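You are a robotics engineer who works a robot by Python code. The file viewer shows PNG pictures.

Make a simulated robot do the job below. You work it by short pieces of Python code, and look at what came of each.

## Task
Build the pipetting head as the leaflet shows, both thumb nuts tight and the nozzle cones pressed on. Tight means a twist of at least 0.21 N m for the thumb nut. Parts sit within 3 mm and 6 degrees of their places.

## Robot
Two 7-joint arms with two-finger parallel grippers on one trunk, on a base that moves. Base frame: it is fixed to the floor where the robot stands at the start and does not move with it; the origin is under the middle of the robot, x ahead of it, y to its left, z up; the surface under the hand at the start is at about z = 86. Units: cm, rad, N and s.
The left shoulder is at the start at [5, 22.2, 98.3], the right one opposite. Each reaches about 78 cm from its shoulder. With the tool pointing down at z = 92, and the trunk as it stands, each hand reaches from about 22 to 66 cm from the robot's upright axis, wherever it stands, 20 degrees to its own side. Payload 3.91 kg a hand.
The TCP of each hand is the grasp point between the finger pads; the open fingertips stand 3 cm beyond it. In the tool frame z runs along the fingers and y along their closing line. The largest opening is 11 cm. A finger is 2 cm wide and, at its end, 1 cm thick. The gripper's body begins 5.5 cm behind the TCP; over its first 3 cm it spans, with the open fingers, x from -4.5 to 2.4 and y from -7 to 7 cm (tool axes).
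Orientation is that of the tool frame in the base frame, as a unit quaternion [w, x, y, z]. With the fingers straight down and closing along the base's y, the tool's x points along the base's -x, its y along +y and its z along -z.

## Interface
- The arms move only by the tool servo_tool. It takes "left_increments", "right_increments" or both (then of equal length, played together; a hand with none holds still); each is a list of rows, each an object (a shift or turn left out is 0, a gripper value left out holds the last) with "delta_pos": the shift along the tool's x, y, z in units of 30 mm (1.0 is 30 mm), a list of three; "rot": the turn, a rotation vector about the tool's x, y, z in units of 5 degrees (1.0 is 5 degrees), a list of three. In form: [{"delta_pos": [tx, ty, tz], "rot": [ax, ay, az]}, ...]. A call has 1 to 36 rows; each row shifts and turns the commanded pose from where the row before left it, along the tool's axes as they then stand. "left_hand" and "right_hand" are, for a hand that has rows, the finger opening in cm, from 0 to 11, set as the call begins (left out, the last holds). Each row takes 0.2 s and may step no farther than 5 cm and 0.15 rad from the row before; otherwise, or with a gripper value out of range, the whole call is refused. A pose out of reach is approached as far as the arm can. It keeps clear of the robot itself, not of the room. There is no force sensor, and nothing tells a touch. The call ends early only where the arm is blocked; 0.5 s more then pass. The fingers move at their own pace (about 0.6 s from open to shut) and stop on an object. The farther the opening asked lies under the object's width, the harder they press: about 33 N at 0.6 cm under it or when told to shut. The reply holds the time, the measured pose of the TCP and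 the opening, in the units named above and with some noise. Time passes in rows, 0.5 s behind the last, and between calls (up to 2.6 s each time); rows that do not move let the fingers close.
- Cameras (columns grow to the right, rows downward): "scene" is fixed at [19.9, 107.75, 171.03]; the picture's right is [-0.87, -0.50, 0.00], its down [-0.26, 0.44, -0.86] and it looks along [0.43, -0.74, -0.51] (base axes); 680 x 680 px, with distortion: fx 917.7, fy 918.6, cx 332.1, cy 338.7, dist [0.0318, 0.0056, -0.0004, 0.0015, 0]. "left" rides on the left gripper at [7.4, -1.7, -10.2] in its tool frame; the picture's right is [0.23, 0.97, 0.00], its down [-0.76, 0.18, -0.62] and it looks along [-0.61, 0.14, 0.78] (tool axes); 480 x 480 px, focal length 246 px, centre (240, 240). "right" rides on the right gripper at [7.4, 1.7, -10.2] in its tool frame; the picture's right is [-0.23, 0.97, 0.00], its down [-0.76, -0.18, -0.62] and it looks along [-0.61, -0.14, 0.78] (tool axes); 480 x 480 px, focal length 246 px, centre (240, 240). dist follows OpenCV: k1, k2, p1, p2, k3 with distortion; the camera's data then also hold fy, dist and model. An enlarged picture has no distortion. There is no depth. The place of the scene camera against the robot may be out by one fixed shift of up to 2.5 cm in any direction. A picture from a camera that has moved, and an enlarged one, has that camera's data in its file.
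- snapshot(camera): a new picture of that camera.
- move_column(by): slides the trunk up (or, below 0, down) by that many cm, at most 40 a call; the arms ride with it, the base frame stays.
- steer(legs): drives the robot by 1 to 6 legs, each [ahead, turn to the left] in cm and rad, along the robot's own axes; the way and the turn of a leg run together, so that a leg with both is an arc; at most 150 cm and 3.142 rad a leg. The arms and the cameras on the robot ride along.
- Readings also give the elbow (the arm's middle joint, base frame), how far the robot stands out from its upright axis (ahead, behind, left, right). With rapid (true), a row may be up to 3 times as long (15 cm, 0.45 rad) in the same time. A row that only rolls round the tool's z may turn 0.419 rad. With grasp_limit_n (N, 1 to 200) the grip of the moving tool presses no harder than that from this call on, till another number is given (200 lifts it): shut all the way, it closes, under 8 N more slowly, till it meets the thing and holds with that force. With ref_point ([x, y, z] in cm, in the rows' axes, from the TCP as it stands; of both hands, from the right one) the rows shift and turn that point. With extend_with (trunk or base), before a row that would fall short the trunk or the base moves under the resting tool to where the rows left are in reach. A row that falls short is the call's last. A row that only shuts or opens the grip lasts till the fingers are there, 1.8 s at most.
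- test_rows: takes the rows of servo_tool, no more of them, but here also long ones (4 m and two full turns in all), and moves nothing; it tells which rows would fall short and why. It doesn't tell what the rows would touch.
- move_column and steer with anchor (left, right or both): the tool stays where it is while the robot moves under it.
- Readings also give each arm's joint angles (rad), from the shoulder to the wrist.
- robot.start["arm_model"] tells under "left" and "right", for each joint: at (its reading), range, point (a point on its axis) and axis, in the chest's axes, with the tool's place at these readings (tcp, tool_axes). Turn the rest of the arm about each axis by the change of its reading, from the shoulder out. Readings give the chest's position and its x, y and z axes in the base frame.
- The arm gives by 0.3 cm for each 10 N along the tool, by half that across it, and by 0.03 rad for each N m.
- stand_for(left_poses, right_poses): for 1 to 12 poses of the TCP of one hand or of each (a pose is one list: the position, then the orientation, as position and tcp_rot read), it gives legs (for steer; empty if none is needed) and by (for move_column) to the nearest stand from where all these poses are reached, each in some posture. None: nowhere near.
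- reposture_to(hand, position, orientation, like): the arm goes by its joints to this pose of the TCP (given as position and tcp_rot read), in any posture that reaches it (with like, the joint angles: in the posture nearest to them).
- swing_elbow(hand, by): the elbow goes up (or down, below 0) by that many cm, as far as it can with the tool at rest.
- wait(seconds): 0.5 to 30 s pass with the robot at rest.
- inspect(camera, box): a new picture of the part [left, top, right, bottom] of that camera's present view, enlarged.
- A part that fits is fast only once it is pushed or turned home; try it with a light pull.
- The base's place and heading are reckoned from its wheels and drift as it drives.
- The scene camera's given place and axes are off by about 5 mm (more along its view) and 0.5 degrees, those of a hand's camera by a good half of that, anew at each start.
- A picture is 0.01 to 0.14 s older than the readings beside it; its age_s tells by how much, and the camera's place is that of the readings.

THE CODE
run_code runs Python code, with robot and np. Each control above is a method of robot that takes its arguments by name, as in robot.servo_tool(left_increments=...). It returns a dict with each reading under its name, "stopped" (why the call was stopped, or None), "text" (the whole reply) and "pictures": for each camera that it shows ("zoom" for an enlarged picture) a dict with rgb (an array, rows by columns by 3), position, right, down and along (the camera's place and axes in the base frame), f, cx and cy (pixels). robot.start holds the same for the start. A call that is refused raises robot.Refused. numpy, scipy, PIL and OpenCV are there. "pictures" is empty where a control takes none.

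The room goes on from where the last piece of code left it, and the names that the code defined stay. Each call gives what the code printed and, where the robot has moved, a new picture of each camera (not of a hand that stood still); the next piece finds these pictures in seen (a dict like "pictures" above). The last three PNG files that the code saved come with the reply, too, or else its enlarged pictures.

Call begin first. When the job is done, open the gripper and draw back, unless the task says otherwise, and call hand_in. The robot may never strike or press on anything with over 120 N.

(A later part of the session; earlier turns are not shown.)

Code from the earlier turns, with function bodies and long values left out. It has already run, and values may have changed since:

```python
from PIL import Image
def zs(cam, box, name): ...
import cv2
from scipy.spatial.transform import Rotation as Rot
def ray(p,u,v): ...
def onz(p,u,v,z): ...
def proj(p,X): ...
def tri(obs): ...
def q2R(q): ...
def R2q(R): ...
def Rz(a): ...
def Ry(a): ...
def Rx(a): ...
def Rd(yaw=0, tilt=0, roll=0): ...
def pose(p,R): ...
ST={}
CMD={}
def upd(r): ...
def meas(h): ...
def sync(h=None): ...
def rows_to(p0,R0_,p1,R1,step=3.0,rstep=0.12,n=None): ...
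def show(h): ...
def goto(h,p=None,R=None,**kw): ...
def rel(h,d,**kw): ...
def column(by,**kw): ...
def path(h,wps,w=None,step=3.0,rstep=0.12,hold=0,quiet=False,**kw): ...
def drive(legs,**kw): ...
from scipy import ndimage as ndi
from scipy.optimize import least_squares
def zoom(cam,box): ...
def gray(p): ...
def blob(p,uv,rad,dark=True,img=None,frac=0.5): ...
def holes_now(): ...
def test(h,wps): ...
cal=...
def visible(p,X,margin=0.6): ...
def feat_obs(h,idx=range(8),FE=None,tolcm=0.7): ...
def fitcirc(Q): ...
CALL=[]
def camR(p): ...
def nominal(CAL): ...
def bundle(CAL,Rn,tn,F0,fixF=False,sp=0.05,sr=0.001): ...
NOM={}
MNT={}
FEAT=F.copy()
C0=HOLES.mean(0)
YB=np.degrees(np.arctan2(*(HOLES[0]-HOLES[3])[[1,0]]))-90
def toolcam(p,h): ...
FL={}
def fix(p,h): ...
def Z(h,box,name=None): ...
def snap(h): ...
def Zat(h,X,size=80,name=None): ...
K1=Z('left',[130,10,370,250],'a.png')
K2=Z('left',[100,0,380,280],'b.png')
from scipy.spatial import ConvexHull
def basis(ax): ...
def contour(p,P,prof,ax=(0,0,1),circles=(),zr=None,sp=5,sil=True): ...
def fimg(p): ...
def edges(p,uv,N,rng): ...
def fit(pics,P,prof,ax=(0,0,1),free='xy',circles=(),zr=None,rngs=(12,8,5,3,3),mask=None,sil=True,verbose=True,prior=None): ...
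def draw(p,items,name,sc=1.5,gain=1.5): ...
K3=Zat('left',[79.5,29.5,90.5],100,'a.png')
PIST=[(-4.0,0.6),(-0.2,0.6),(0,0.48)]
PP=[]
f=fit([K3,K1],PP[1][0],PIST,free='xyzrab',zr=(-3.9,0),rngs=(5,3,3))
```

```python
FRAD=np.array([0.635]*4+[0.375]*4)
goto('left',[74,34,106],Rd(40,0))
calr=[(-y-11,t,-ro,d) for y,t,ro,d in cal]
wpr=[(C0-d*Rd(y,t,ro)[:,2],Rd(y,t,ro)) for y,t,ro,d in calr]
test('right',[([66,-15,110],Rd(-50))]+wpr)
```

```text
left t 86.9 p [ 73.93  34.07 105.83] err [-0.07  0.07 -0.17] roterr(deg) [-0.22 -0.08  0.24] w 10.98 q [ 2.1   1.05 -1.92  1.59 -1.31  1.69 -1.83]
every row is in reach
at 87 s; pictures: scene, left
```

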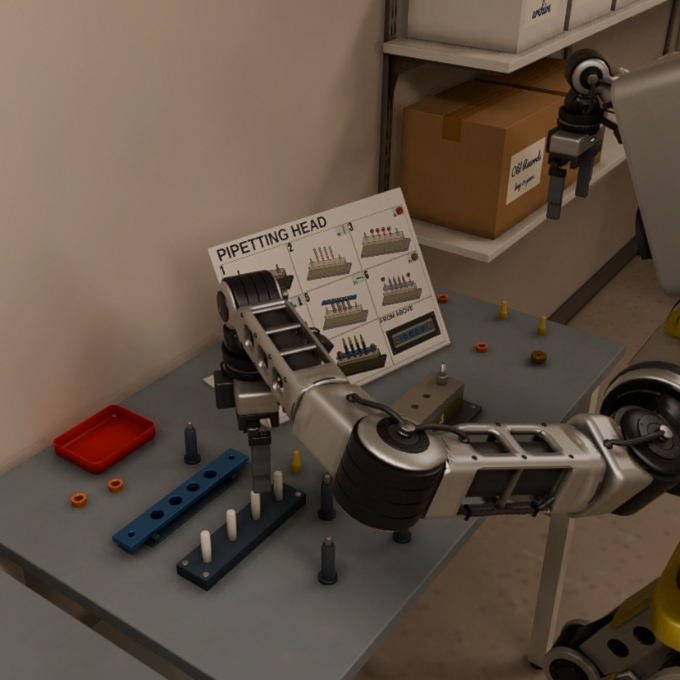

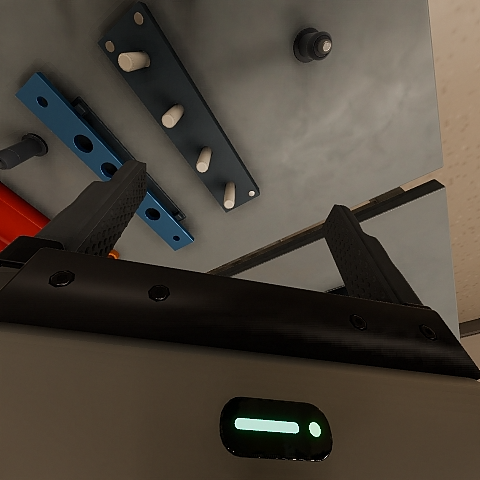

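```python
goto('left',[74,39,106],Rd(20,0))
goto('right',[66,-15,110],Rd(-50))
CALR=[]
for p1,R1 in wpr:
    goto('right',p1,R1,hold=3,quiet=True)
    o=feat_obs('right',tolcm=0.9);CALR.append(o);print([a[0] for a in o['obs']],meas('right')[0]-p1)
NOM['right']=nominal(CALR)
Rc,tc,F=bundle(CALR,*NOM['right'],FEAT);print(tc,F-FEAT)
Rc,tc,F=bundle(CALR,*NOM['right'],FEAT,fixF=True);print(tc,(F-FEAT)[0]);MNT['right']=(Rc,tc)
goto('right',C0+[0,-5,12],Rd(-270+YB),w=2,hold=5)
z=zs('right',[190,150,290,250],'b.png');w=ST['right_grip_width']
q=toolcam(z,'right');print(w,[proj(q,[sx,sy*(w/2+0.1),2.9]).round(1).tolist() for sy in(-1,1) for sx in (1,-1)])
q=toolcam(FL[2][0],'left');w=1.97;print('left',[proj(q,[sx,sy*(w/2+0.1),2.9]).round(1).tolist() for sy in(-1,1) for sx in (1,-1)])
```

```text
left t 88.1 p [ 74.05  38.96 105.91] err [ 0.05 -0.04 -0.09] roterr(deg) [-0.13  0.09 -0.08] w 10.98 q [ 2.09  1.13 -1.89  1.52 -1.36  1.74 -2.32]
right t 90.1 p [ 66.14 -15.2  109.96] err [ 0.14 -0.2  -0.04] roterr(deg) [ 0.1   0.21 -0.05] w 11.01 q [ 2.31  0.6  -2.02  1.72 -0.99  1.51 -1.41]
[0, 1, 2, 3, 6] [-0.115  0.017 -0.256]
[0, 1, 2, 3, 6, 7] [-0.051  0.106 -0.075]
[0, 1, 2, 3, 6] [ 0.194 -0.069 -0.005]
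[0, 1, 2, 3] [ 0.207  0.078 -0.151]
[0, 1, 2, 3, 5, 7] [0.095 0.077 0.044]
[0, 1, 2, 3, 5, 7] [ 0.03  -0.062  0.036]
[0, 1, 2, 3, 4, 5, 7] [ 0.025 -0.049  0.014]
[0, 1, 2, 3, 6, 7] [0.005 0.137 0.024]
[0, 1, 2, 3, 5, 6, 7] [0.045 0.026 0.146]
[0, 1, 2, 3, 4, 6] [0.025 0.027 0.054]
[0, 1, 2, 3, 5, 6, 7] [0.005 0.142 0.008]
[0, 1, 2, 3, 4, 7] [0.315 0.177 0.074]
[0, 1, 2, 3] [0.075 0.067 0.064]
[0, 1, 2, 3, 4] [ 0.154 -0.079  0.145]
[0, 1, 2, 3, 5] [0.329 0.026 0.175]
nominal t [  7.295   1.734 -10.3  ] [0.098 0.113 0.068] rot scatter [0.105 0.085 0.058]
[[-0.227  0.974  0.   ]
 [-0.762 -0.178 -0.623]
 [-0.607 -0.142  0.782]]
dr deg [-0.095  0.225 -0.182] +- [0.037 0.081 0.104] dt [ 0.084  0.027 -0.082] +- [0.06  0.027 0.196]
img rms 7.334630369695229 dp sd [0.043 0.045 0.048] dq sd deg [0.053 0.02  0.049]
true-cmd [[ 0.01  0.02 -0.2 ]
 [-0.06  0.08  0.  ]
 [ 0.2  -0.06 -0.01]
 [ 0.19  0.01 -0.18]
 [ 0.1  -0.01  0.13]
 [ 0.03 -0.03  0.05]
 [ 0.05 -0.03  0.06]
 [ 0.13  0.11 -0.03]
 [ 0.15  0.04  0.08]
 [ 0.06  0.01  0.05]
 [ 0.09  0.17  0.08]
 [ 0.26  0.2   0.  ]
 [ 0.19  0.02  0.08]
 [ 0.2  -0.07  0.07]
 [ 0.36  0.05  0.13]]
[  7.379   1.76  -10.382] [[ 0.042 -0.035 -0.008]
 [ 0.047 -0.001 -0.019]
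 [ 0.053  0.03  -0.029]
 [ 0.057  0.059 -0.038]
 [-0.017 -0.149  0.12 ]
 [ 0.089 -0.125  0.037]
 [ 0.03   0.149  0.026]
 [ 0.096  0.098 -0.027]]
dr deg [-0.052  0.24  -0.146] +- [0.029 0.024 0.021] dt [ 0.136  0.026 -0.3  ] +- [0.018 0.018 0.069]
img rms 7.45192448382191 dp sd [0.041 0.041 0.057] dq sd deg [0.075 0.023 0.062]
true-cmd [[ 0.02  0.02 -0.2 ]
 [-0.05  0.1   0.04]
 [ 0.19 -0.06 -0.01]
 [ 0.19  0.01 -0.19]
 [ 0.1  -0.01  0.11]
 [ 0.02 -0.04  0.07]
 [ 0.05 -0.02  0.07]
 [ 0.13  0.11  0.01]
 [ 0.14  0.04  0.07]
 [ 0.05  0.01  0.03]
 [ 0.08  0.17  0.07]
 [ 0.26  0.18 -0.02]
 [ 0.19  0.03  0.04]
 [ 0.2  -0.05  0.04]
 [ 0.37  0.05  0.13]]
[  7.431   1.76  -10.601] [ 0.05   0.013 -0.039]
right t 121.0 p [ 68.4   -3.87 104.06] err [ 0.135  0.097 -0.076] roterr(deg) [0.   0.   0.03] w 2.02 q [ 2.32  0.16 -2.25  1.58 -0.76  1.18  2.56]
2.02 [[130.5, 192.4], [171.5, 322.3], [303.5, 155.9], [332.0, 291.1]]
left [[178.5, 147.7], [148.5, 287.8], [353.5, 185.6], [310.3, 320.0]]
at 121 s; pictures: scene, right, left, b.png
```

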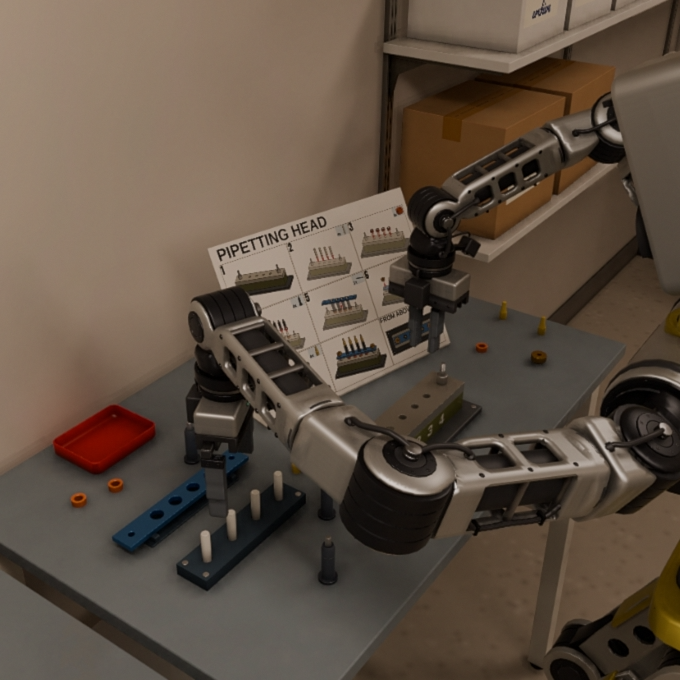

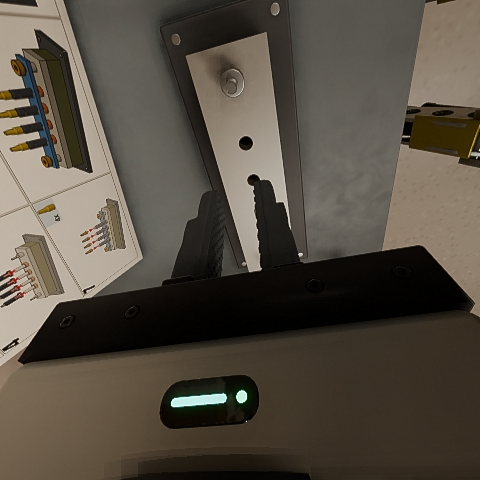

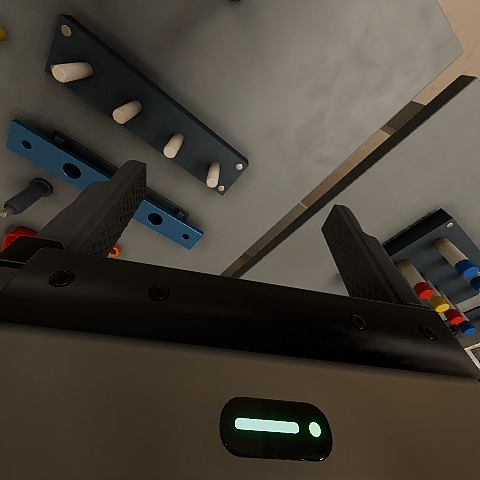

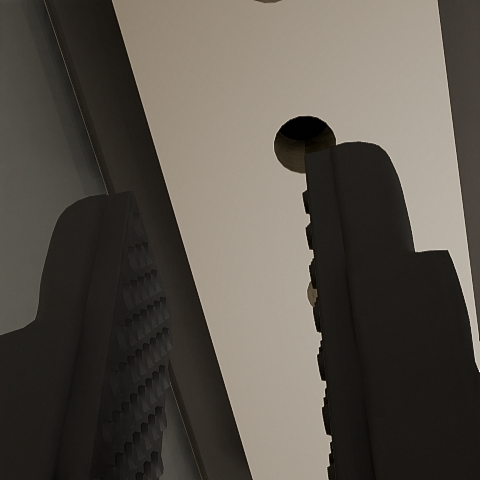

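```python
Fm=C0+(FEAT-C0)*3.6/3.6173
Rn,tn=NOM['right'];Rc,tc=MNT['right']
for o in CALR:
    R=camR(o['cam'])@Rn.T;c=o['cam']['position']-R@tn+R@tc;Rw=R@Rc
    e=np.array([[ (Rw.T@(FEAT[i]-c))[k]/(Rw.T@(FEAT[i]-c))[2]-(a,b)[k] for k in (0,1)] for i,a,b,_ in o['obs']])
    e-=np.median(e[:4],axis=0)
    bad=np.linalg.norm(e,axis=1)>0.008
    if bad.any(): print('drop',[o['obs'][k][0] for k in np.where(bad)[0]],e[bad])
    o['obs']=[a for a,b in zip(o['obs'],bad) if not b]
out={}
for h,CAL in (('left',CALL),('right',CALR)):
    Rc,tc,F=bundle(CAL,*NOM[h],Fm,fixF=True);print(h,tc,(F-Fm)[0]);MNT[h]=(Rc,tc);out[h]=F
w=2.02;q=toolcam(z,'right');print('right',[proj(q,[sx,sy*(w/2+0.1),2.9]).round(1).tolist() for sy in(-1,1) for sx in (1,-1)])
q=toolcam(FL[2][0],'left');w=1.97;print('left',[proj(q,[sx,sy*(w/2+0.1),2.9]).round(1).tolist() for sy in(-1,1) for sx in (1,-1)])
```

```text
drop [5] [[ 0.006 -0.006]]
drop [5, 7] [[ 0.01   0.016]
 [-0.032 -0.014]]
dr deg [-0.092 -0.18  -0.077] +- [0.028 0.023 0.021] dt [-0.257 -0.007  0.268] +- [0.017 0.017 0.067]
img rms 0.20786569833784344 dp sd [0.046 0.03  0.049] dq sd deg [0.016 0.019 0.061]
true-cmd [[-0.04  0.23 -0.04]
 [-0.06  0.   -0.15]
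 [-0.11  0.05  0.01]
 [-0.06  0.13 -0.  ]
 [ 0.02  0.06 -0.04]
 [-0.07  0.13  0.08]
 [-0.12  0.01 -0.11]
 [-0.18  0.01 -0.06]
 [-0.17  0.11 -0.11]
 [-0.16  0.    0.01]
 [-0.03 -0.05  0.02]
 [-0.23  0.11  0.  ]
 [-0.14  0.06 -0.03]
 [-0.11  0.06 -0.12]
 [-0.1   0.08 -0.13]]
left [  7.11   -1.704 -10.076] [-0.001 -0.001  0.005]
dr deg [-0.054  0.223 -0.153] +- [0.03  0.024 0.021] dt [ 0.099  0.027 -0.185] +- [0.018 0.018 0.069]
img rms 0.3444412203766164 dp sd [0.042 0.04  0.053] dq sd deg [0.07  0.023 0.057]
true-cmd [[ 0.02  0.02 -0.19]
 [-0.05  0.1   0.04]
 [ 0.19 -0.06 -0.01]
 [ 0.19  0.01 -0.19]
 [ 0.09 -0.    0.11]
 [ 0.02 -0.04  0.06]
 [ 0.05 -0.03  0.07]
 [ 0.13  0.11 -0.  ]
 [ 0.15  0.03  0.1 ]
 [ 0.05  0.01  0.04]
 [ 0.09  0.17  0.07]
 [ 0.26  0.19 -0.02]
 [ 0.19  0.03  0.05]
 [ 0.2  -0.05  0.04]
 [ 0.37  0.04  0.12]]
right [  7.395   1.76  -10.486] [ 0.05   0.013 -0.033]
right [[129.3, 194.1], [170.7, 324.7], [303.7, 157.3], [332.3, 293.4]]
left [[178.0, 149.1], [147.7, 290.1], [354.3, 187.2], [310.8, 322.5]]
at 121 s; pictures: none, as the robot has not moved
```

```python
FEAT=Fm.copy();HOLES=Fm[:4].copy();C0=HOLES.mean(0)
path('right',[([66,-14,108],Rd(-190)),([62,-24,110],Rd(-100)),([58,-32,110],Rd(-20))],w=11)
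RB=Rd(90+YB)
PT=[f[0].copy() for f in PP]
for P in PT: P[2]=92.25
def notfinger(p,X,uv):
    """mask: drop samples hidden by the fingers or the gripper body"""
    h=p['h'];w=ST[h+'_grip_width'];Rt=p['Rt'];c=MNT[h][1]
    Xt=(X-p['pt'])@Rt;d=Xt-c;ok=np.ones(len(X),bool)
    boxes=[((-1.1,w/2-0.03,-6),(1.1,w/2+1.15,3.03)),((-1.1,-w/2-1.15,-6),(1.1,-w/2+0.03,3.03)),((-1.15,w/2,-6),(1.15,w/2+1.7,0.6)),((-1.15,-w/2-1.7,-6),(1.15,-w/2,0.6)),((-4.5,-7,-9),(2.4,7,-5.4))]
    for lo,hi in boxes:
        with np.errstate(divide='ignore',invalid='ignore'):
            t0=(np.array(lo)-c)/d;t1=(np.array(hi)-c)/d
        tn=np.minimum(t0,t1).max(1);tf=np.maximum(t0,t1).min(1)
        ok&=~((tn<tf)&(tn<1.0))
    return ok
def look(h,P,prof,size=110,zc=None,name=None,**kw):
    zc=np.mean([prof[0][0],prof[-1][0]]) if zc is None else zc
    p=Zat(h,np.array(P)+[0,0,zc],size)
    f=fit(p,P,prof,mask=notfinger,**kw)
    if name: draw(p,[(f[0],[(z,r+f[2]) for z,r in prof],f[1],kw.get('circles',()))],name,sc=1.2)
    return p,f
def intool(p,X): return p['Rt'].T@(np.array(X)-p['pt'])
path('left',[([76,26,103],RB),(PT[0]+[0,0,4.2],RB)],w=3.2,hold=2)
p,f=look('left',PT[0],PIST,zr=(-3.9,0),name='a.png');print(intool(p,f[0]))
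```

```text
right t 129.7 p [ 57.92 -31.94 109.92] err [-0.08  0.06 -0.08] roterr(deg) [-0.02 -0.11  0.19] w 11.02 q [ 2.17  1.24 -1.72  1.95 -1.23  1.88 -2.15]
left t 132.8 p [77.41 23.76 96.3 ] err [-0.129  0.123 -0.15 ] roterr(deg) [ 0.08 -0.09  0.03] w 3.21 q [ 1.9   0.77 -1.99  1.53 -1.32  1.4  -0.88]
fit [77.628 23.653 92.25 ] tilt deg [0. 0.] dr 0.000 n 94 inl 0.89 med 0.35
[ 0.053 -0.188  4.015]
at 133 s; pictures: scene, right, left, a.png
```

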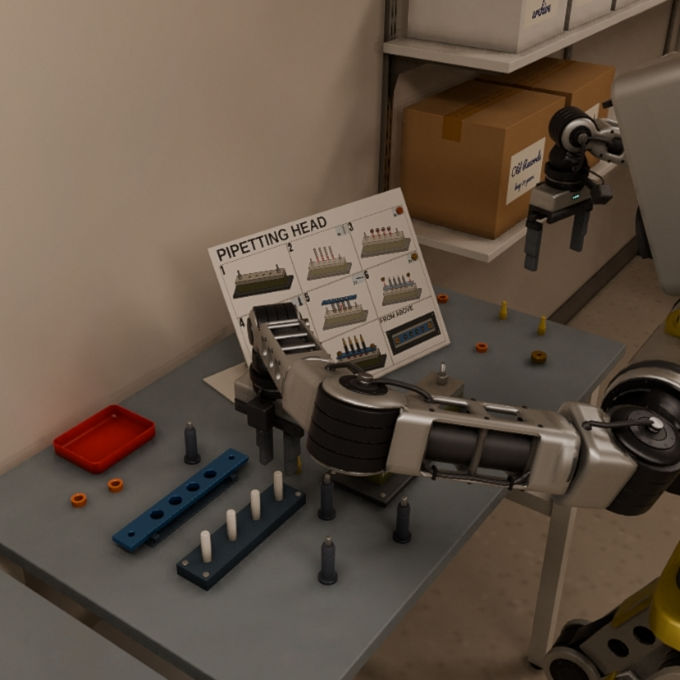

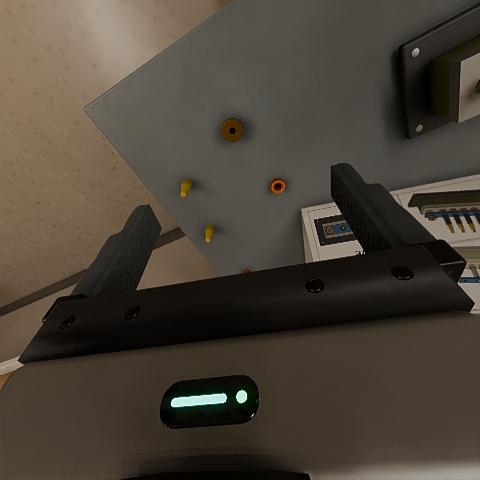

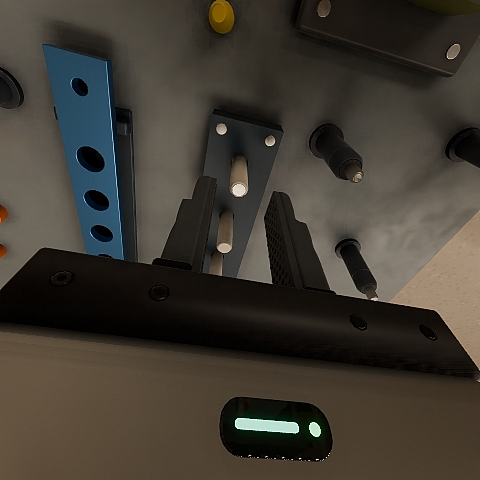

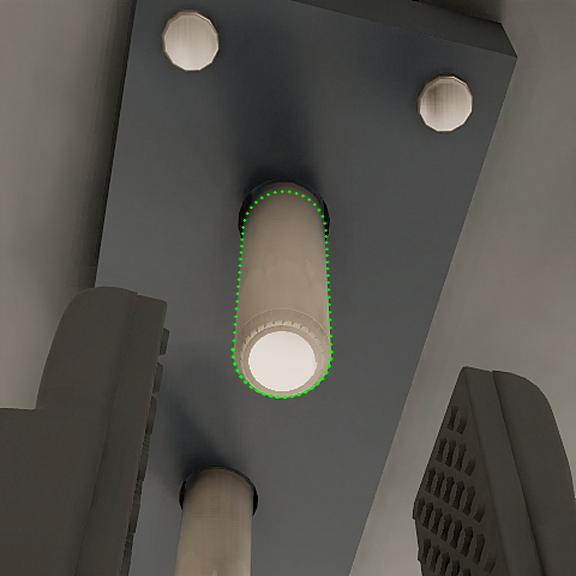

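```python
PIST=[(-4.0,0.597),(-0.25,0.597),(-0.04,0.5),(0,0.42)];PC=[(0,0.42)]
f=fit(p,f[0],PIST,mask=notfinger,circles=PC,zr=(-3.9,0),free='xyz')
f=fit(p,PT[0],PIST,mask=notfinger,circles=PC,zr=(-3.9,0),free='xyab')
def centre(h,p,X,zt=None):
    """shift that puts the tool axis through X (and X at tool depth zt)"""
    t=intool(p,X);d=p['Rt']@np.array([t[0],t[1],0 if zt is None else t[2]-zt]);return t,d
t,d=centre('left',p,f[0],1.2);print(t,d)
path('left',[(CMD['left'][0]+[d[0],d[1],0],None),(CMD['left'][0]+d,None,1.5)],hold=3)
p,f=look('left',f[0],PIST,zr=(-3.9,0),circles=PC,name='a.png',free='xyab');print(intool(p,f[0]))
```

```text
fit [77.62  23.74  92.129] tilt deg [0. 0.] dr 0.000 n 131 inl 0.84 med 0.39
fit [77.624 23.679 92.25 ] tilt deg [-0.13 -0.15] dr 0.000 n 134 inl 0.83 med 0.43
[ 0.029 -0.181  4.015] [ 0.179 -0.046 -2.814]
left t 134.1 p [77.61 23.65 93.62] err [-0.108  0.058 -0.016] roterr(deg) [-0.09 -0.08  0.03] w 3.21 q [ 1.84  0.76 -2.    1.52 -1.36  1.34 -0.88]
fit [77.628 23.699 92.25 ] tilt deg [ 0.23 -1.49] dr 0.000 n 154 inl 0.64 med 0.49
[-0.034 -0.002  1.295]
at 134 s; pictures: scene, left, a.png
```

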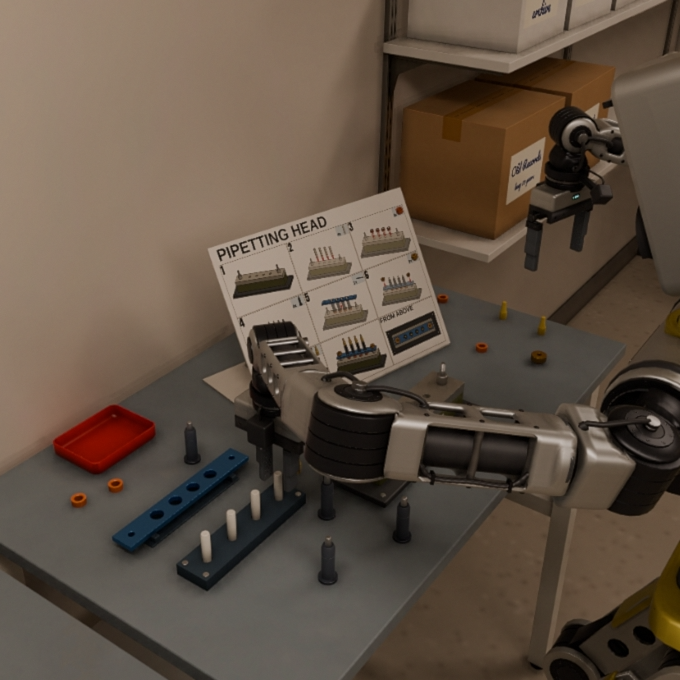

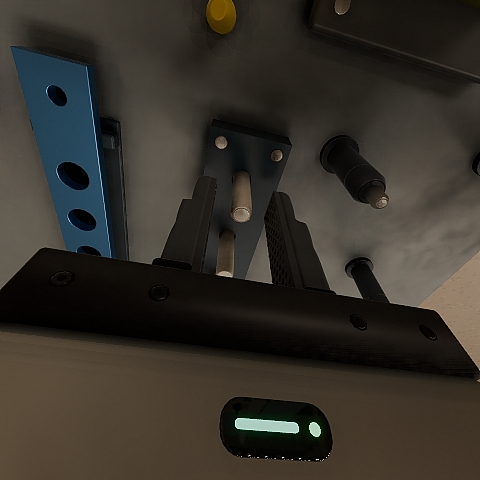

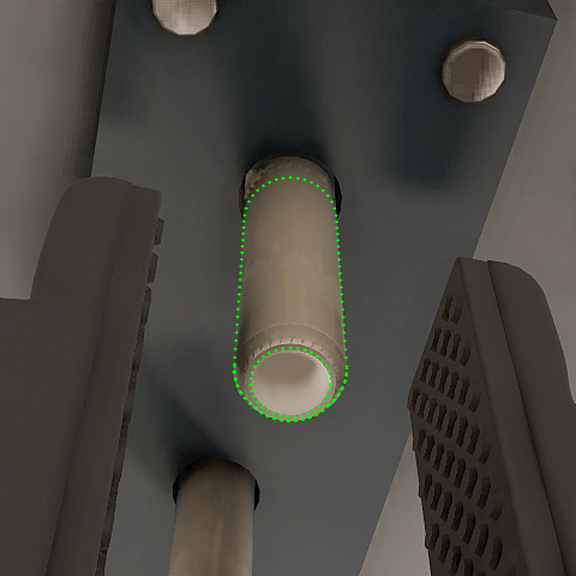

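```python
def grip(h,w,n=None,hold=6):
    kw={} if n is None else dict(grasp_limit_n=n)
    return goto(h,w=w,hold=hold,**kw)
grip('left',0,20)
rel('left',[0,0,2.5],step=1.0)
rel('left',[0,0,8],hold=2)
p=Z('left',[185,130,305,250],'a.png')
Z('scene',[220,350,340,470],'b.png');
```

```text
left t 136.8 p [77.61 23.66 93.63] err [-0.108  0.068 -0.006] roterr(deg) [-0.09 -0.08  0.03] w 1.08 q [ 1.84  0.76 -2.    1.52 -1.36  1.34 -0.88]
left t 137.8 p [77.6  23.72 95.91] err [-0.118  0.128 -0.226] roterr(deg) [-0.08  0.09  0.19] w 1.09 q [ 1.88  0.76 -1.98  1.52 -1.33  1.4  -0.89]
left t 138.9 p [ 77.58  23.96 104.09] err [-0.138  0.368 -0.046] roterr(deg) [0.   0.   0.03] w 1.09 q [ 2.02  0.75 -1.94  1.47 -1.24  1.56 -0.92]
at 139 s; pictures: scene, left, a.png, b.png
```

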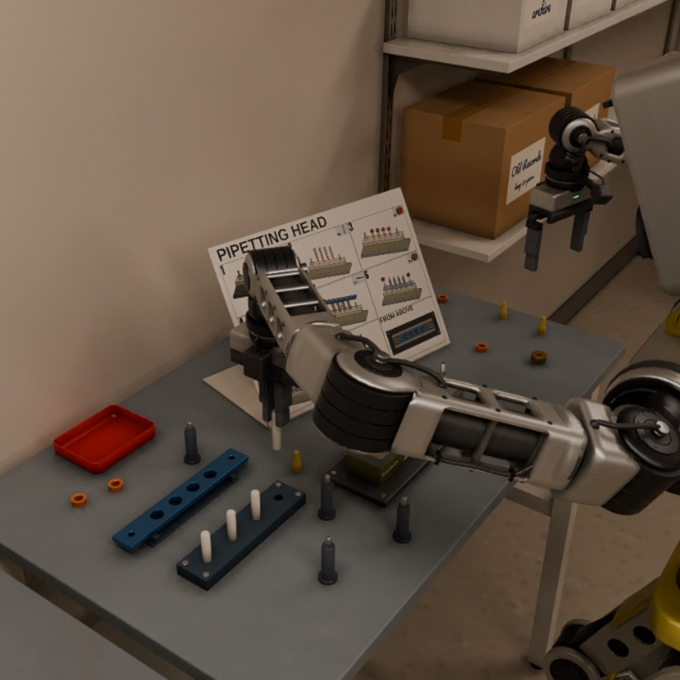

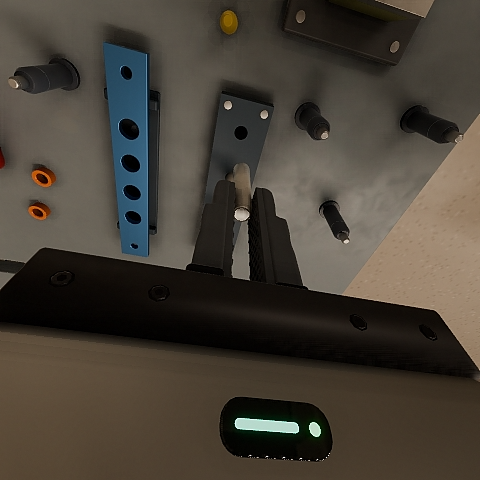

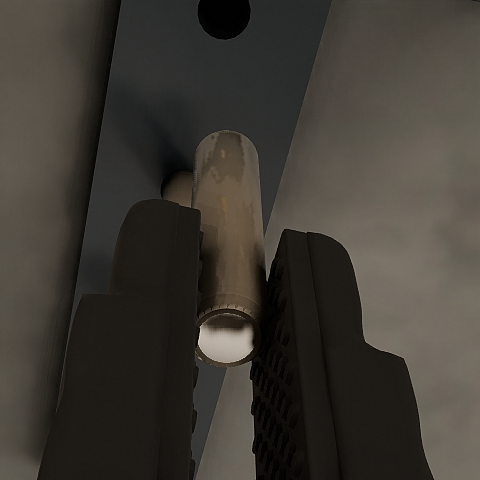

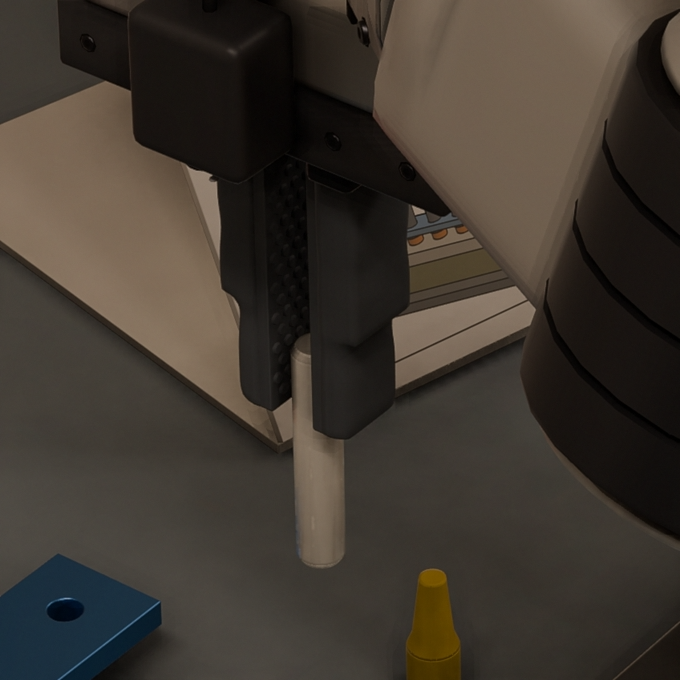

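```python
SZ=Z('scene',[220,350,340,470])
S0=robot.start['pictures']['scene']
hs=[blob(S0,uv,3.5) for uv in [(390.5,429),(403,417.5),(415.5,406.5),(427,396)]]
print([ (b['c'].round(2),b['rms']) for b in hs])
za=Z('scene',[170,470,320,620],'a.png');zb=Z('scene',[310,420,430,540],'b.png')
```

```text
[(array([390.03, 428.79]), 0.1694287760284948), (array([402.63, 417.37]), 0.09929098438086315), (array([414.76, 406.62]), 0.11398529792873656), (array([426.5, 396.2]), 0.11431486689901764)]
at 139 s; pictures: a.png, b.png
```

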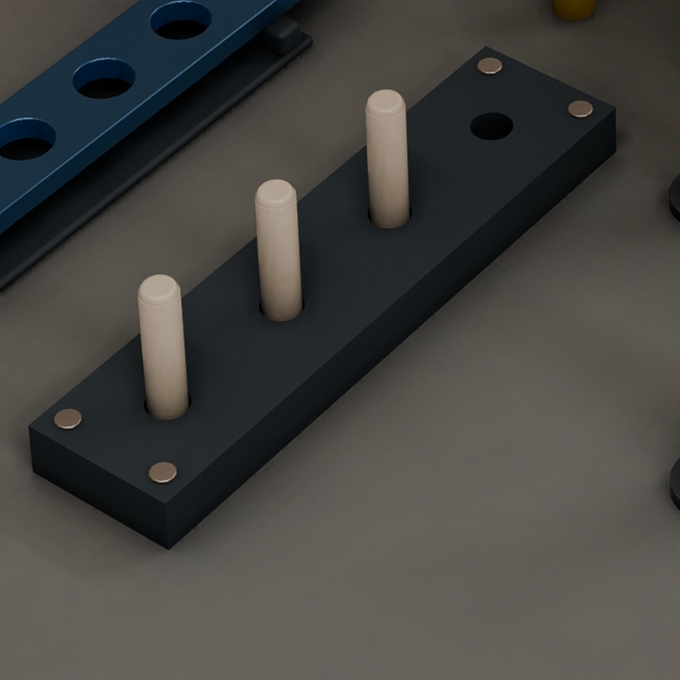

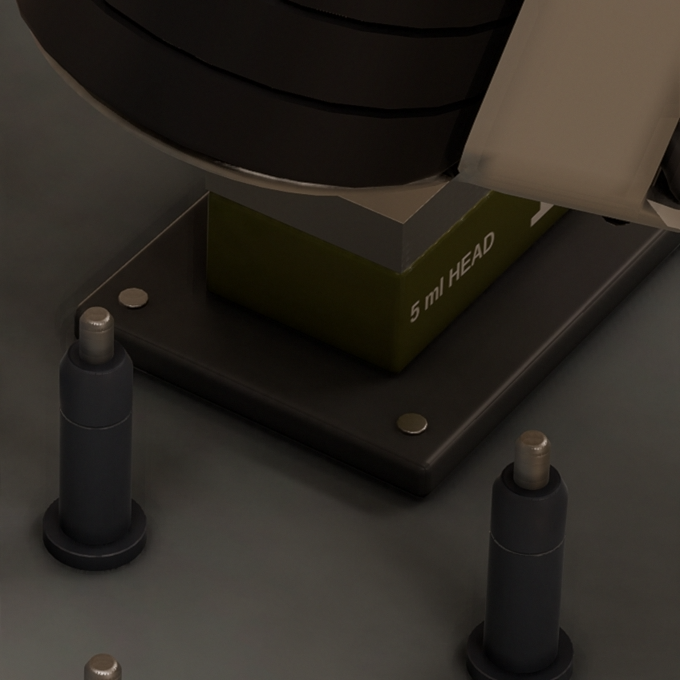

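```python
ob=[(S0,b['c'],X,0.3) for b,X in zip(hs,HOLES)]+[(zb,(133,298),FEAT[4],1.5),(zb,(412,424),FEAT[5],1.5),(S0,(474,408),FEAT[7],1.0)]
ob+=[(za,(385,101),PT[1],3),(za,(276,191),PT[2],3),(za,(159,287),PT[3],3),(za,(580,108),np.array([75.55,21.65,87.95]),3)]
SC=dict(dt=np.zeros(3),R=np.eye(3))
def sfix(p,dt=None,R=None):
    dt=SC['dt'] if dt is None else dt;R=SC['R'] if R is None else R
    q=dict(p);q['position']=np.array(p['position'])+dt;q['right'],q['down'],q['along']=(R@camR(p)).T;q['h']='scene';return q
def res(x): return np.r_[np.concatenate([(proj(sfix(p,x[:3],Rot.from_rotvec(x[3:]).as_matrix()),X)-uv)/s for p,uv,X,s in ob]),x[:3]/2.5,x[3:]/0.012]
s=least_squares(res,np.zeros(6));print(s.x[:3],np.degrees(s.x[3:]),s.fun.round(1))
SC['dt']=s.x[:3];SC['R']=Rot.from_rotvec(s.x[3:]).as_matrix()
print('rack corner bottom',onz(sfix(za),169,549,86.2),'top',onz(sfix(za),168,501,87.9))
top=p['pt']+p['Rt']@[-0.03,0,1.29]
for Lg in (5.8,6.0):
    PF=[(-Lg,0.42),(-Lg+0.04,0.5),(-Lg+0.25,0.597),(-0.25,0.597),(-0.04,0.5),(0,0.42)]
    f=fit(p,top,PF,mask=notfinger,circles=PC,free='xyab');print(intool(p,f[0]),intool(p,f[0]-Lg*f[1]))
    g=fit(sfix(SZ),top,PF,zr=(-7,-2.5),free='xz',rngs=(20,12,8,4,3))
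_=draw(p,[(f[0],PF,f[1],PC)],'a.png');_=draw(sfix(SZ),[(g[0],PF,g[1],PC)],'b.png')
```

```text
[1.359 0.24  1.877] [-0.68  -0.102 -0.331] [-0.6 -0.1 -0.2  0.2  0.1 -0.3  0.4 -0.7  0.5  1.4 -0.7  1.  -0.4 -1.8
  0.9 -0.8  0.1 -0.6 -0.5 -0.7  0.9 -0.4  0.5  0.1  0.8 -1.  -0.1 -0.5]
rack corner bottom [76.738 41.986 86.2  ] top [76.753 41.83  87.9  ]
fit [ 77.621  23.922 102.761] tilt deg [0.15 1.22] dr 0.000 n 130 inl 0.69 med 0.48
[ 0.062 -0.039  1.29 ] [ 0.174 -0.043  7.09 ]
fit [ 77.443  24.018 102.542] tilt deg [0. 0.] dr 0.000 n 70 inl 0.91 med 0.23
fit [ 77.626  23.918 102.761] tilt deg [0.35 0.37] dr 0.000 n 129 inl 0.67 med 0.43
[ 0.066 -0.045  1.29 ] [ 0.095 -0.018  7.29 ]
fit [ 77.442  24.018 102.742] tilt deg [0. 0.] dr 0.000 n 73 inl 0.90 med 0.21
at 139 s; pictures: a.png, b.png
```

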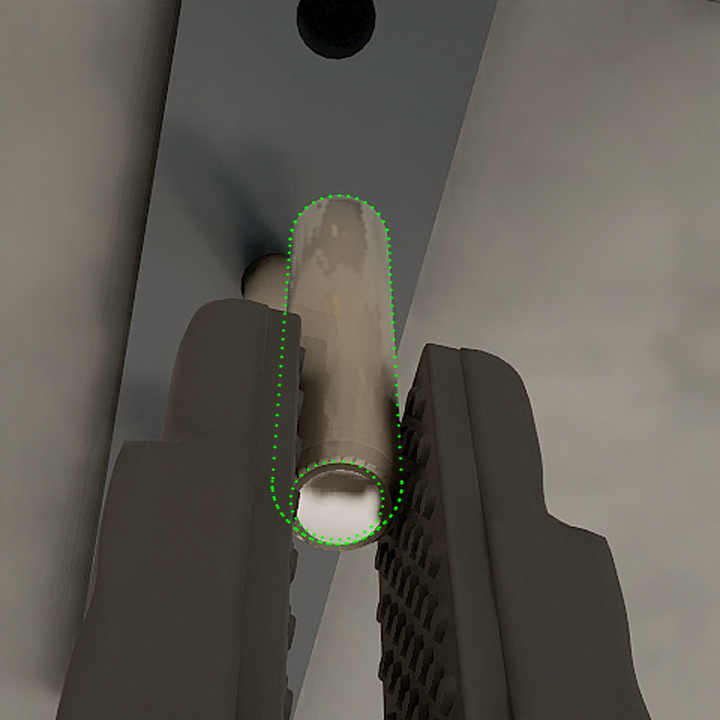

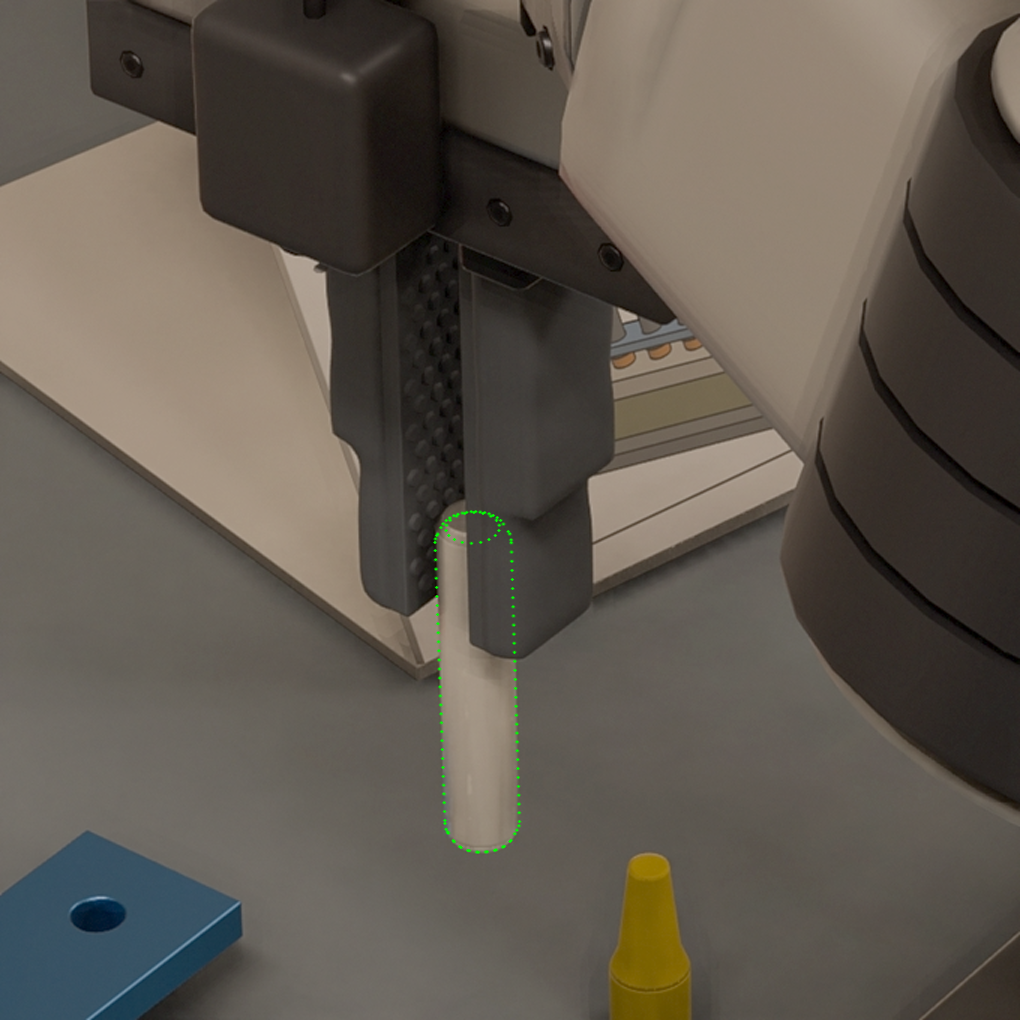

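```python
def pprof(Lg): return [(-Lg,0.42),(-Lg+0.04,0.5),(-Lg+0.25,0.597),(-0.25,0.597),(-0.04,0.5),(0,0.42)]
for Lg in (6.1,6.2,6.3,6.4):
    PF=pprof(Lg)
    f=fit(p,top,PF,mask=notfinger,circles=PC,free='xyab',rngs=(6,4,3,3));print(intool(p,f[0]),intool(p,f[0]-Lg*f[1]))
ft=fit(p,top,PF,mask=notfinger,circles=PC,free='xy',zr=(-0.3,0),rngs=(6,4,3,3));print(intool(p,ft[0]))
PF=pprof(6.2);f=fit(p,top,PF,mask=notfinger,circles=PC,free='xyab',rngs=(6,4,3,3))
g=fit(sfix(SZ),top,PF,zr=(-7,-2.5),free='xz',rngs=(20,12,8,4,3))
_=draw(p,[(f[0],PF,f[1],PC)],'a.png');im=draw(sfix(SZ),[(g[0],PF,g[1],PC)],None,sc=3);Image.fromarray(im[900:1800,600:1300]).save('b.png')
```

```text
fit [ 77.625  23.914 102.761] tilt deg [ 0.4  -0.06] dr 0.000 n 127 inl 0.70 med 0.36
[ 0.07  -0.044  1.29 ] [ 0.055 -0.007  7.39 ]
fit [ 77.625  23.913 102.761] tilt deg [ 0.45 -0.43] dr 0.000 n 128 inl 0.69 med 0.30
[ 0.071 -0.044  1.29 ] [0.016 0.003 7.49 ]
fit [ 77.623  23.909 102.761] tilt deg [ 0.48 -0.83] dr 0.000 n 127 inl 0.69 med 0.27
[ 0.075 -0.043  1.29 ] [-0.024  0.013  7.59 ]
fit [ 77.616  23.908 102.761] tilt deg [ 0.46 -1.18] dr 0.000 n 129 inl 0.68 med 0.28
[ 0.077 -0.036  1.29 ] [-0.063  0.023  7.69 ]
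fit [ 77.646  23.926 102.761] tilt deg [0. 0.] dr 0.000 n 55 inl 0.51 med 0.88
[ 0.056 -0.064  1.29 ]
fit [ 77.625  23.913 102.761] tilt deg [ 0.45 -0.43] dr 0.000 n 128 inl 0.69 med 0.30
fit [ 77.441  24.018 102.941] tilt deg [0. 0.] dr 0.000 n 77 inl 0.88 med 0.23
at 139 s; pictures: a.png, b.png
```

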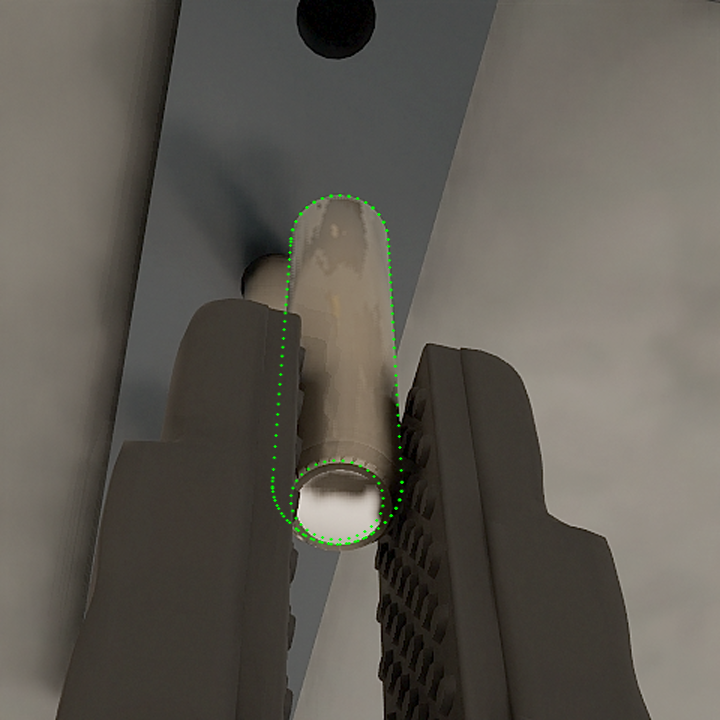

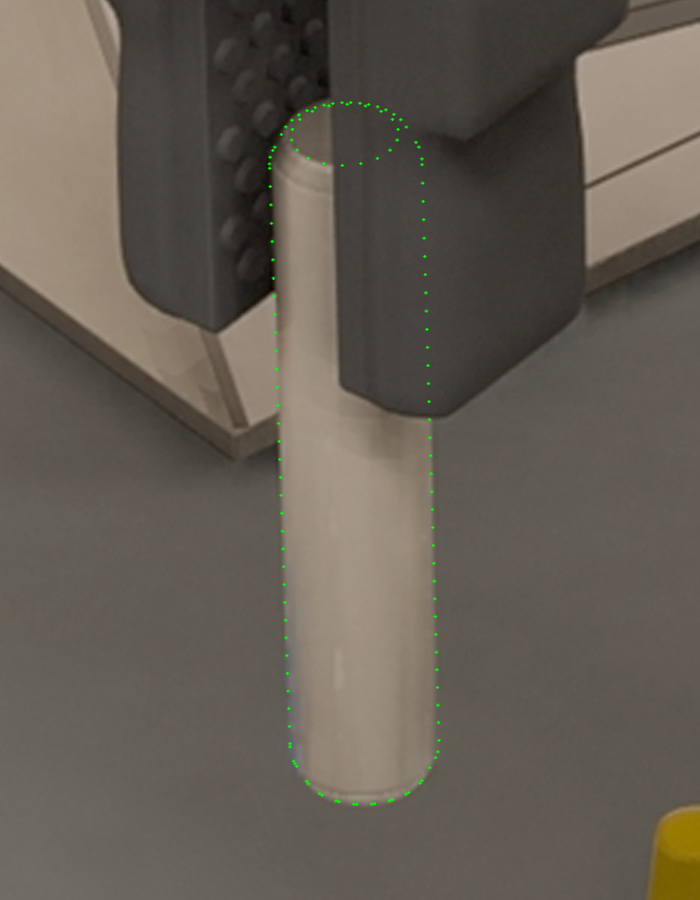

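```python
PF=pprof(6.2)
HELD={'left':[],'right':[]}   # boxes in the tool frame that hide things
def hide(p,X,uv):
    ok=notfinger(p,X,uv)
    for lo,hi in HELD[p['h']]:
        c=MNT[p['h']][1];d=(X-p['pt'])@p['Rt']-c
        with np.errstate(divide='ignore',invalid='ignore'):
            t0=(np.array(lo)-c)/d;t1=(np.array(hi)-c)/d
        tn=np.minimum(t0,t1).max(1);tf=np.maximum(t0,t1).min(1);ok&=~((tn<tf)&(tn<1.0))
    return ok
def item(P,prof=(),circles=(),zr=None,ax=(0,0,1)): return dict(P=np.array(P,float),prof=list(prof),circles=list(circles),zr=zr,ax=ax)
def fitset(p,items,rngs=(12,8,5,3,3),mask=hide,sig=(1,1,0.06),name=None,yaw=False,verbose=True):
    x=np.zeros(4);cen=np.mean([it['P'] for it in items],0);sg=np.r_[sig,0.05 if yaw else 1e-6]
    def T(X,x): return (X-cen)@Rz(np.degrees(x[3])).T+cen+x[:3]
    for rng in rngs:
        Xs=[];Ns=[]
        for it in items:
            P=T(it['P'][None],x)[0]
            if (P-p['position'])@p['along']<3: continue
            L,N=contour(p,P,it['prof'],it['ax'],it['circles'],it['zr'])
            if len(L): Xs.append((it['P']+L@(Rz(np.degrees(x[3])).T@basis(it['ax'])).T));Ns.append(N)
        X=np.vstack(Xs);N=np.vstack(Ns);uv=proj(p,T(X,x));o,ok,st=edges(p,uv,N,rng)
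        if mask: ok&=mask(p,T(X,x),uv)
        E=(uv+o[:,None]*N)[ok];X=X[ok];N=N[ok];w=np.sqrt(np.minimum(st[ok],8)/8);fs=max(0.7,rng/4)
        def res(x):
            e=((proj(p,T(X,x))-E)*N).sum(1)*w
            return np.r_[np.sign(e)*fs*np.sqrt(np.log1p((e/fs)**2)),x/sg*1.5]
        x=least_squares(res,x,x_scale=[1,1,1,0.1]).x
    e=((proj(p,T(X,x))-E)*N).sum(1)
    if verbose: print('set shift',x[:3],'yaw %.2f n %d inl %.2f med %.2f'%(np.degrees(x[3]),len(e),np.mean(np.abs(e)<1),np.median(np.abs(e))))
    if name:
        im=draw(p,[],None,sc=1.5)
        for q in proj(p,T(X,x)): cv2.circle(im,(int((q[0]*1.5-0.5)*16),int((q[1]*1.5-0.5)*16)),14,(0,255,0),-1,cv2.LINE_AA,4)
        Image.fromarray(im).save(name)
    return x if yaw else x[:3]
def holeit(i): return item(HOLES[i],circles=[(0,0.636)])
def held_piston(p,tz=1.29):
    top=p['pt']+p['Rt']@[0,0,tz]
    f=fit(p,top,PF,mask=notfinger,circles=PC,free='xyab',rngs=(8,6,4,3,3))
    return intool(p,f[0]),intool(p,f[0]-6.2*f[1]/np.linalg.norm(f[1]))
HELD['left']=[((-0.7,-0.66,1.2),(0.7,0.66,7.5))]
tgt=HOLES[0]+[0,0,7.49+1.5]
path('left',[([77,22,107],None),([tgt[0],tgt[1],107],None),(tgt,None,2)],hold=3)
p=Z('left',[150,30,350,230])
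tp,bt=held_piston(p);print(tp,bt)
sh=fitset(p,[holeit(i) for i in range(4)],name='a.png');print(intool(p,HOLES[0]+sh))
```

```text
left t 141.8 p [ 68.83   6.51 101.18] err [0.014 0.104 0.063] roterr(deg) [0.   0.   0.03] w 1.09 q [ 2.    0.42 -1.89  1.7  -1.2   1.4  -0.39]
fit [68.727  6.531 99.852] tilt deg [-0.52 -0.05] dr 0.000 n 80 inl 0.76 med 0.33
[0.032 0.05  1.29 ] [ 0.016 -0.013  7.49 ]
set shift [-0.042  0.092  0.031] yaw 0.00 n 71 inl 0.97 med 0.38
[ 0.055 -0.01   8.983]
at 142 s; pictures: scene, left, a.png
```

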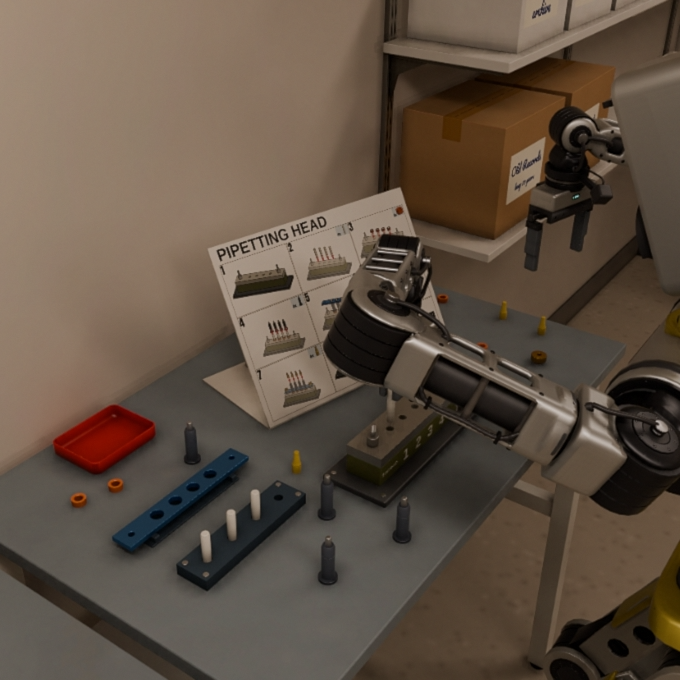

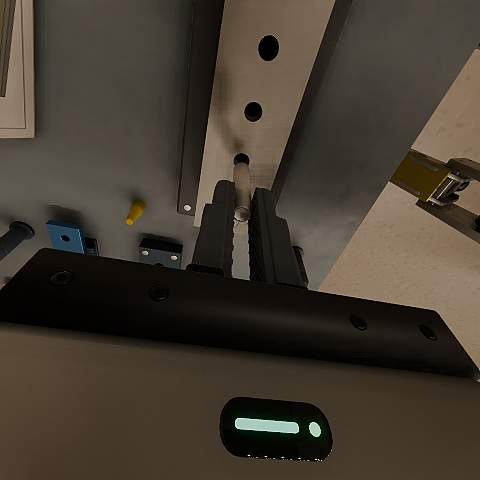

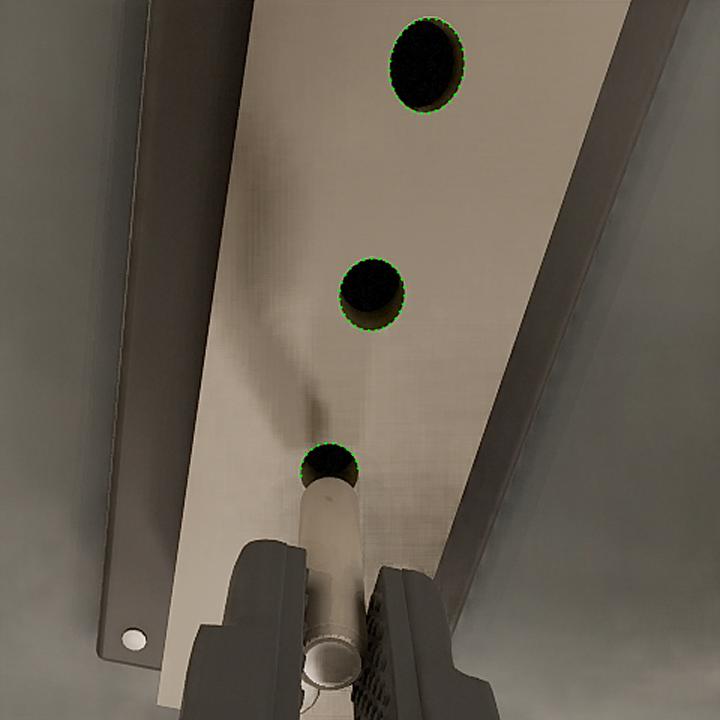

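```python
def err_hole(i,name=None):
    p=Z('left',[150,30,350,230])
    tp,bt=held_piston(p)
    sh=fitset(p,[holeit(j) for j in range(i,4)],name=name);ht=intool(p,HOLES[i]+sh)
    print('piston top',tp,'bottom',bt,'hole',ht)
    return p['Rt']@(ht-bt)
d=p['Rt']@(intool(p,HOLES[0]+sh)-bt)
rel('left',d+[0,0,0.25],step=1,hold=3)
d=err_hole(0);print(d)
if np.linalg.norm(d[:2])>0.05:
    rel('left',[d[0],d[1],0],hold=3);d=err_hole(0);print(d)
rel('left',[0,0,d[2]-0.7],step=0.25,hold=2)
d=err_hole(0,'a.png');print(d)
Z('scene',[350,370,440,460],'b.png');
```

```text
left t 142.9 p [68.72  6.47 99.8 ] err [-0.087  0.103 -0.074] roterr(deg) [0.   0.   0.03] w 1.09 q [ 1.98  0.42 -1.9   1.72 -1.22  1.37 -0.37]
fit [68.639  6.515 98.52 ] tilt deg [-0.52 -0.06] dr 0.000 n 80 inl 0.72 med 0.42
set shift [ 0.007  0.021 -0.021] yaw -0.00 n 72 inl 1.00 med 0.33
piston top [0.035 0.052 1.29 ] bottom [ 0.016 -0.013  7.49 ] hole [ 0.096 -0.151  7.704]
[ 0.129 -0.094 -0.214]
left t 143.8 p [68.88  6.56 99.77] err [-0.056  0.287 -0.104] roterr(deg) [0.   0.   0.03] w 1.09 q [ 1.98  0.42 -1.9   1.71 -1.22  1.38 -0.38]
fit [68.752  6.485 98.534] tilt deg [-0.64  0.  ] dr 0.000 n 80 inl 0.72 med 0.34
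set shift [-0.001  0.02  -0.001] yaw -0.00 n 66 inl 1.00 med 0.33
piston top [0.04  0.053 1.29 ] bottom [ 0.018 -0.015  7.49 ] hole [ 0.076 -0.015  7.698]
[-0.006 -0.059 -0.208]
left t 145.1 p [68.96  6.42 98.89] err [ 0.024  0.147 -0.076] roterr(deg) [-0.23  0.26  0.03] w 1.09 q [ 1.96  0.42 -1.91  1.71 -1.23  1.36 -0.38]
fit [68.939  6.367 97.59 ] tilt deg [-0.03 -1.57] dr 0.000 n 77 inl 0.60 med 0.72
set shift [ 0.102 -0.026 -0.004] yaw -0.00 n 65 inl 0.98 med 0.24
piston top [0.04  0.047 1.29 ] bottom [-0.155  0.043  7.487] hole [0.006 0.052 6.757]
[-0.023 -0.156  0.731]
at 145 s; pictures: scene, left, a.png, b.png
```

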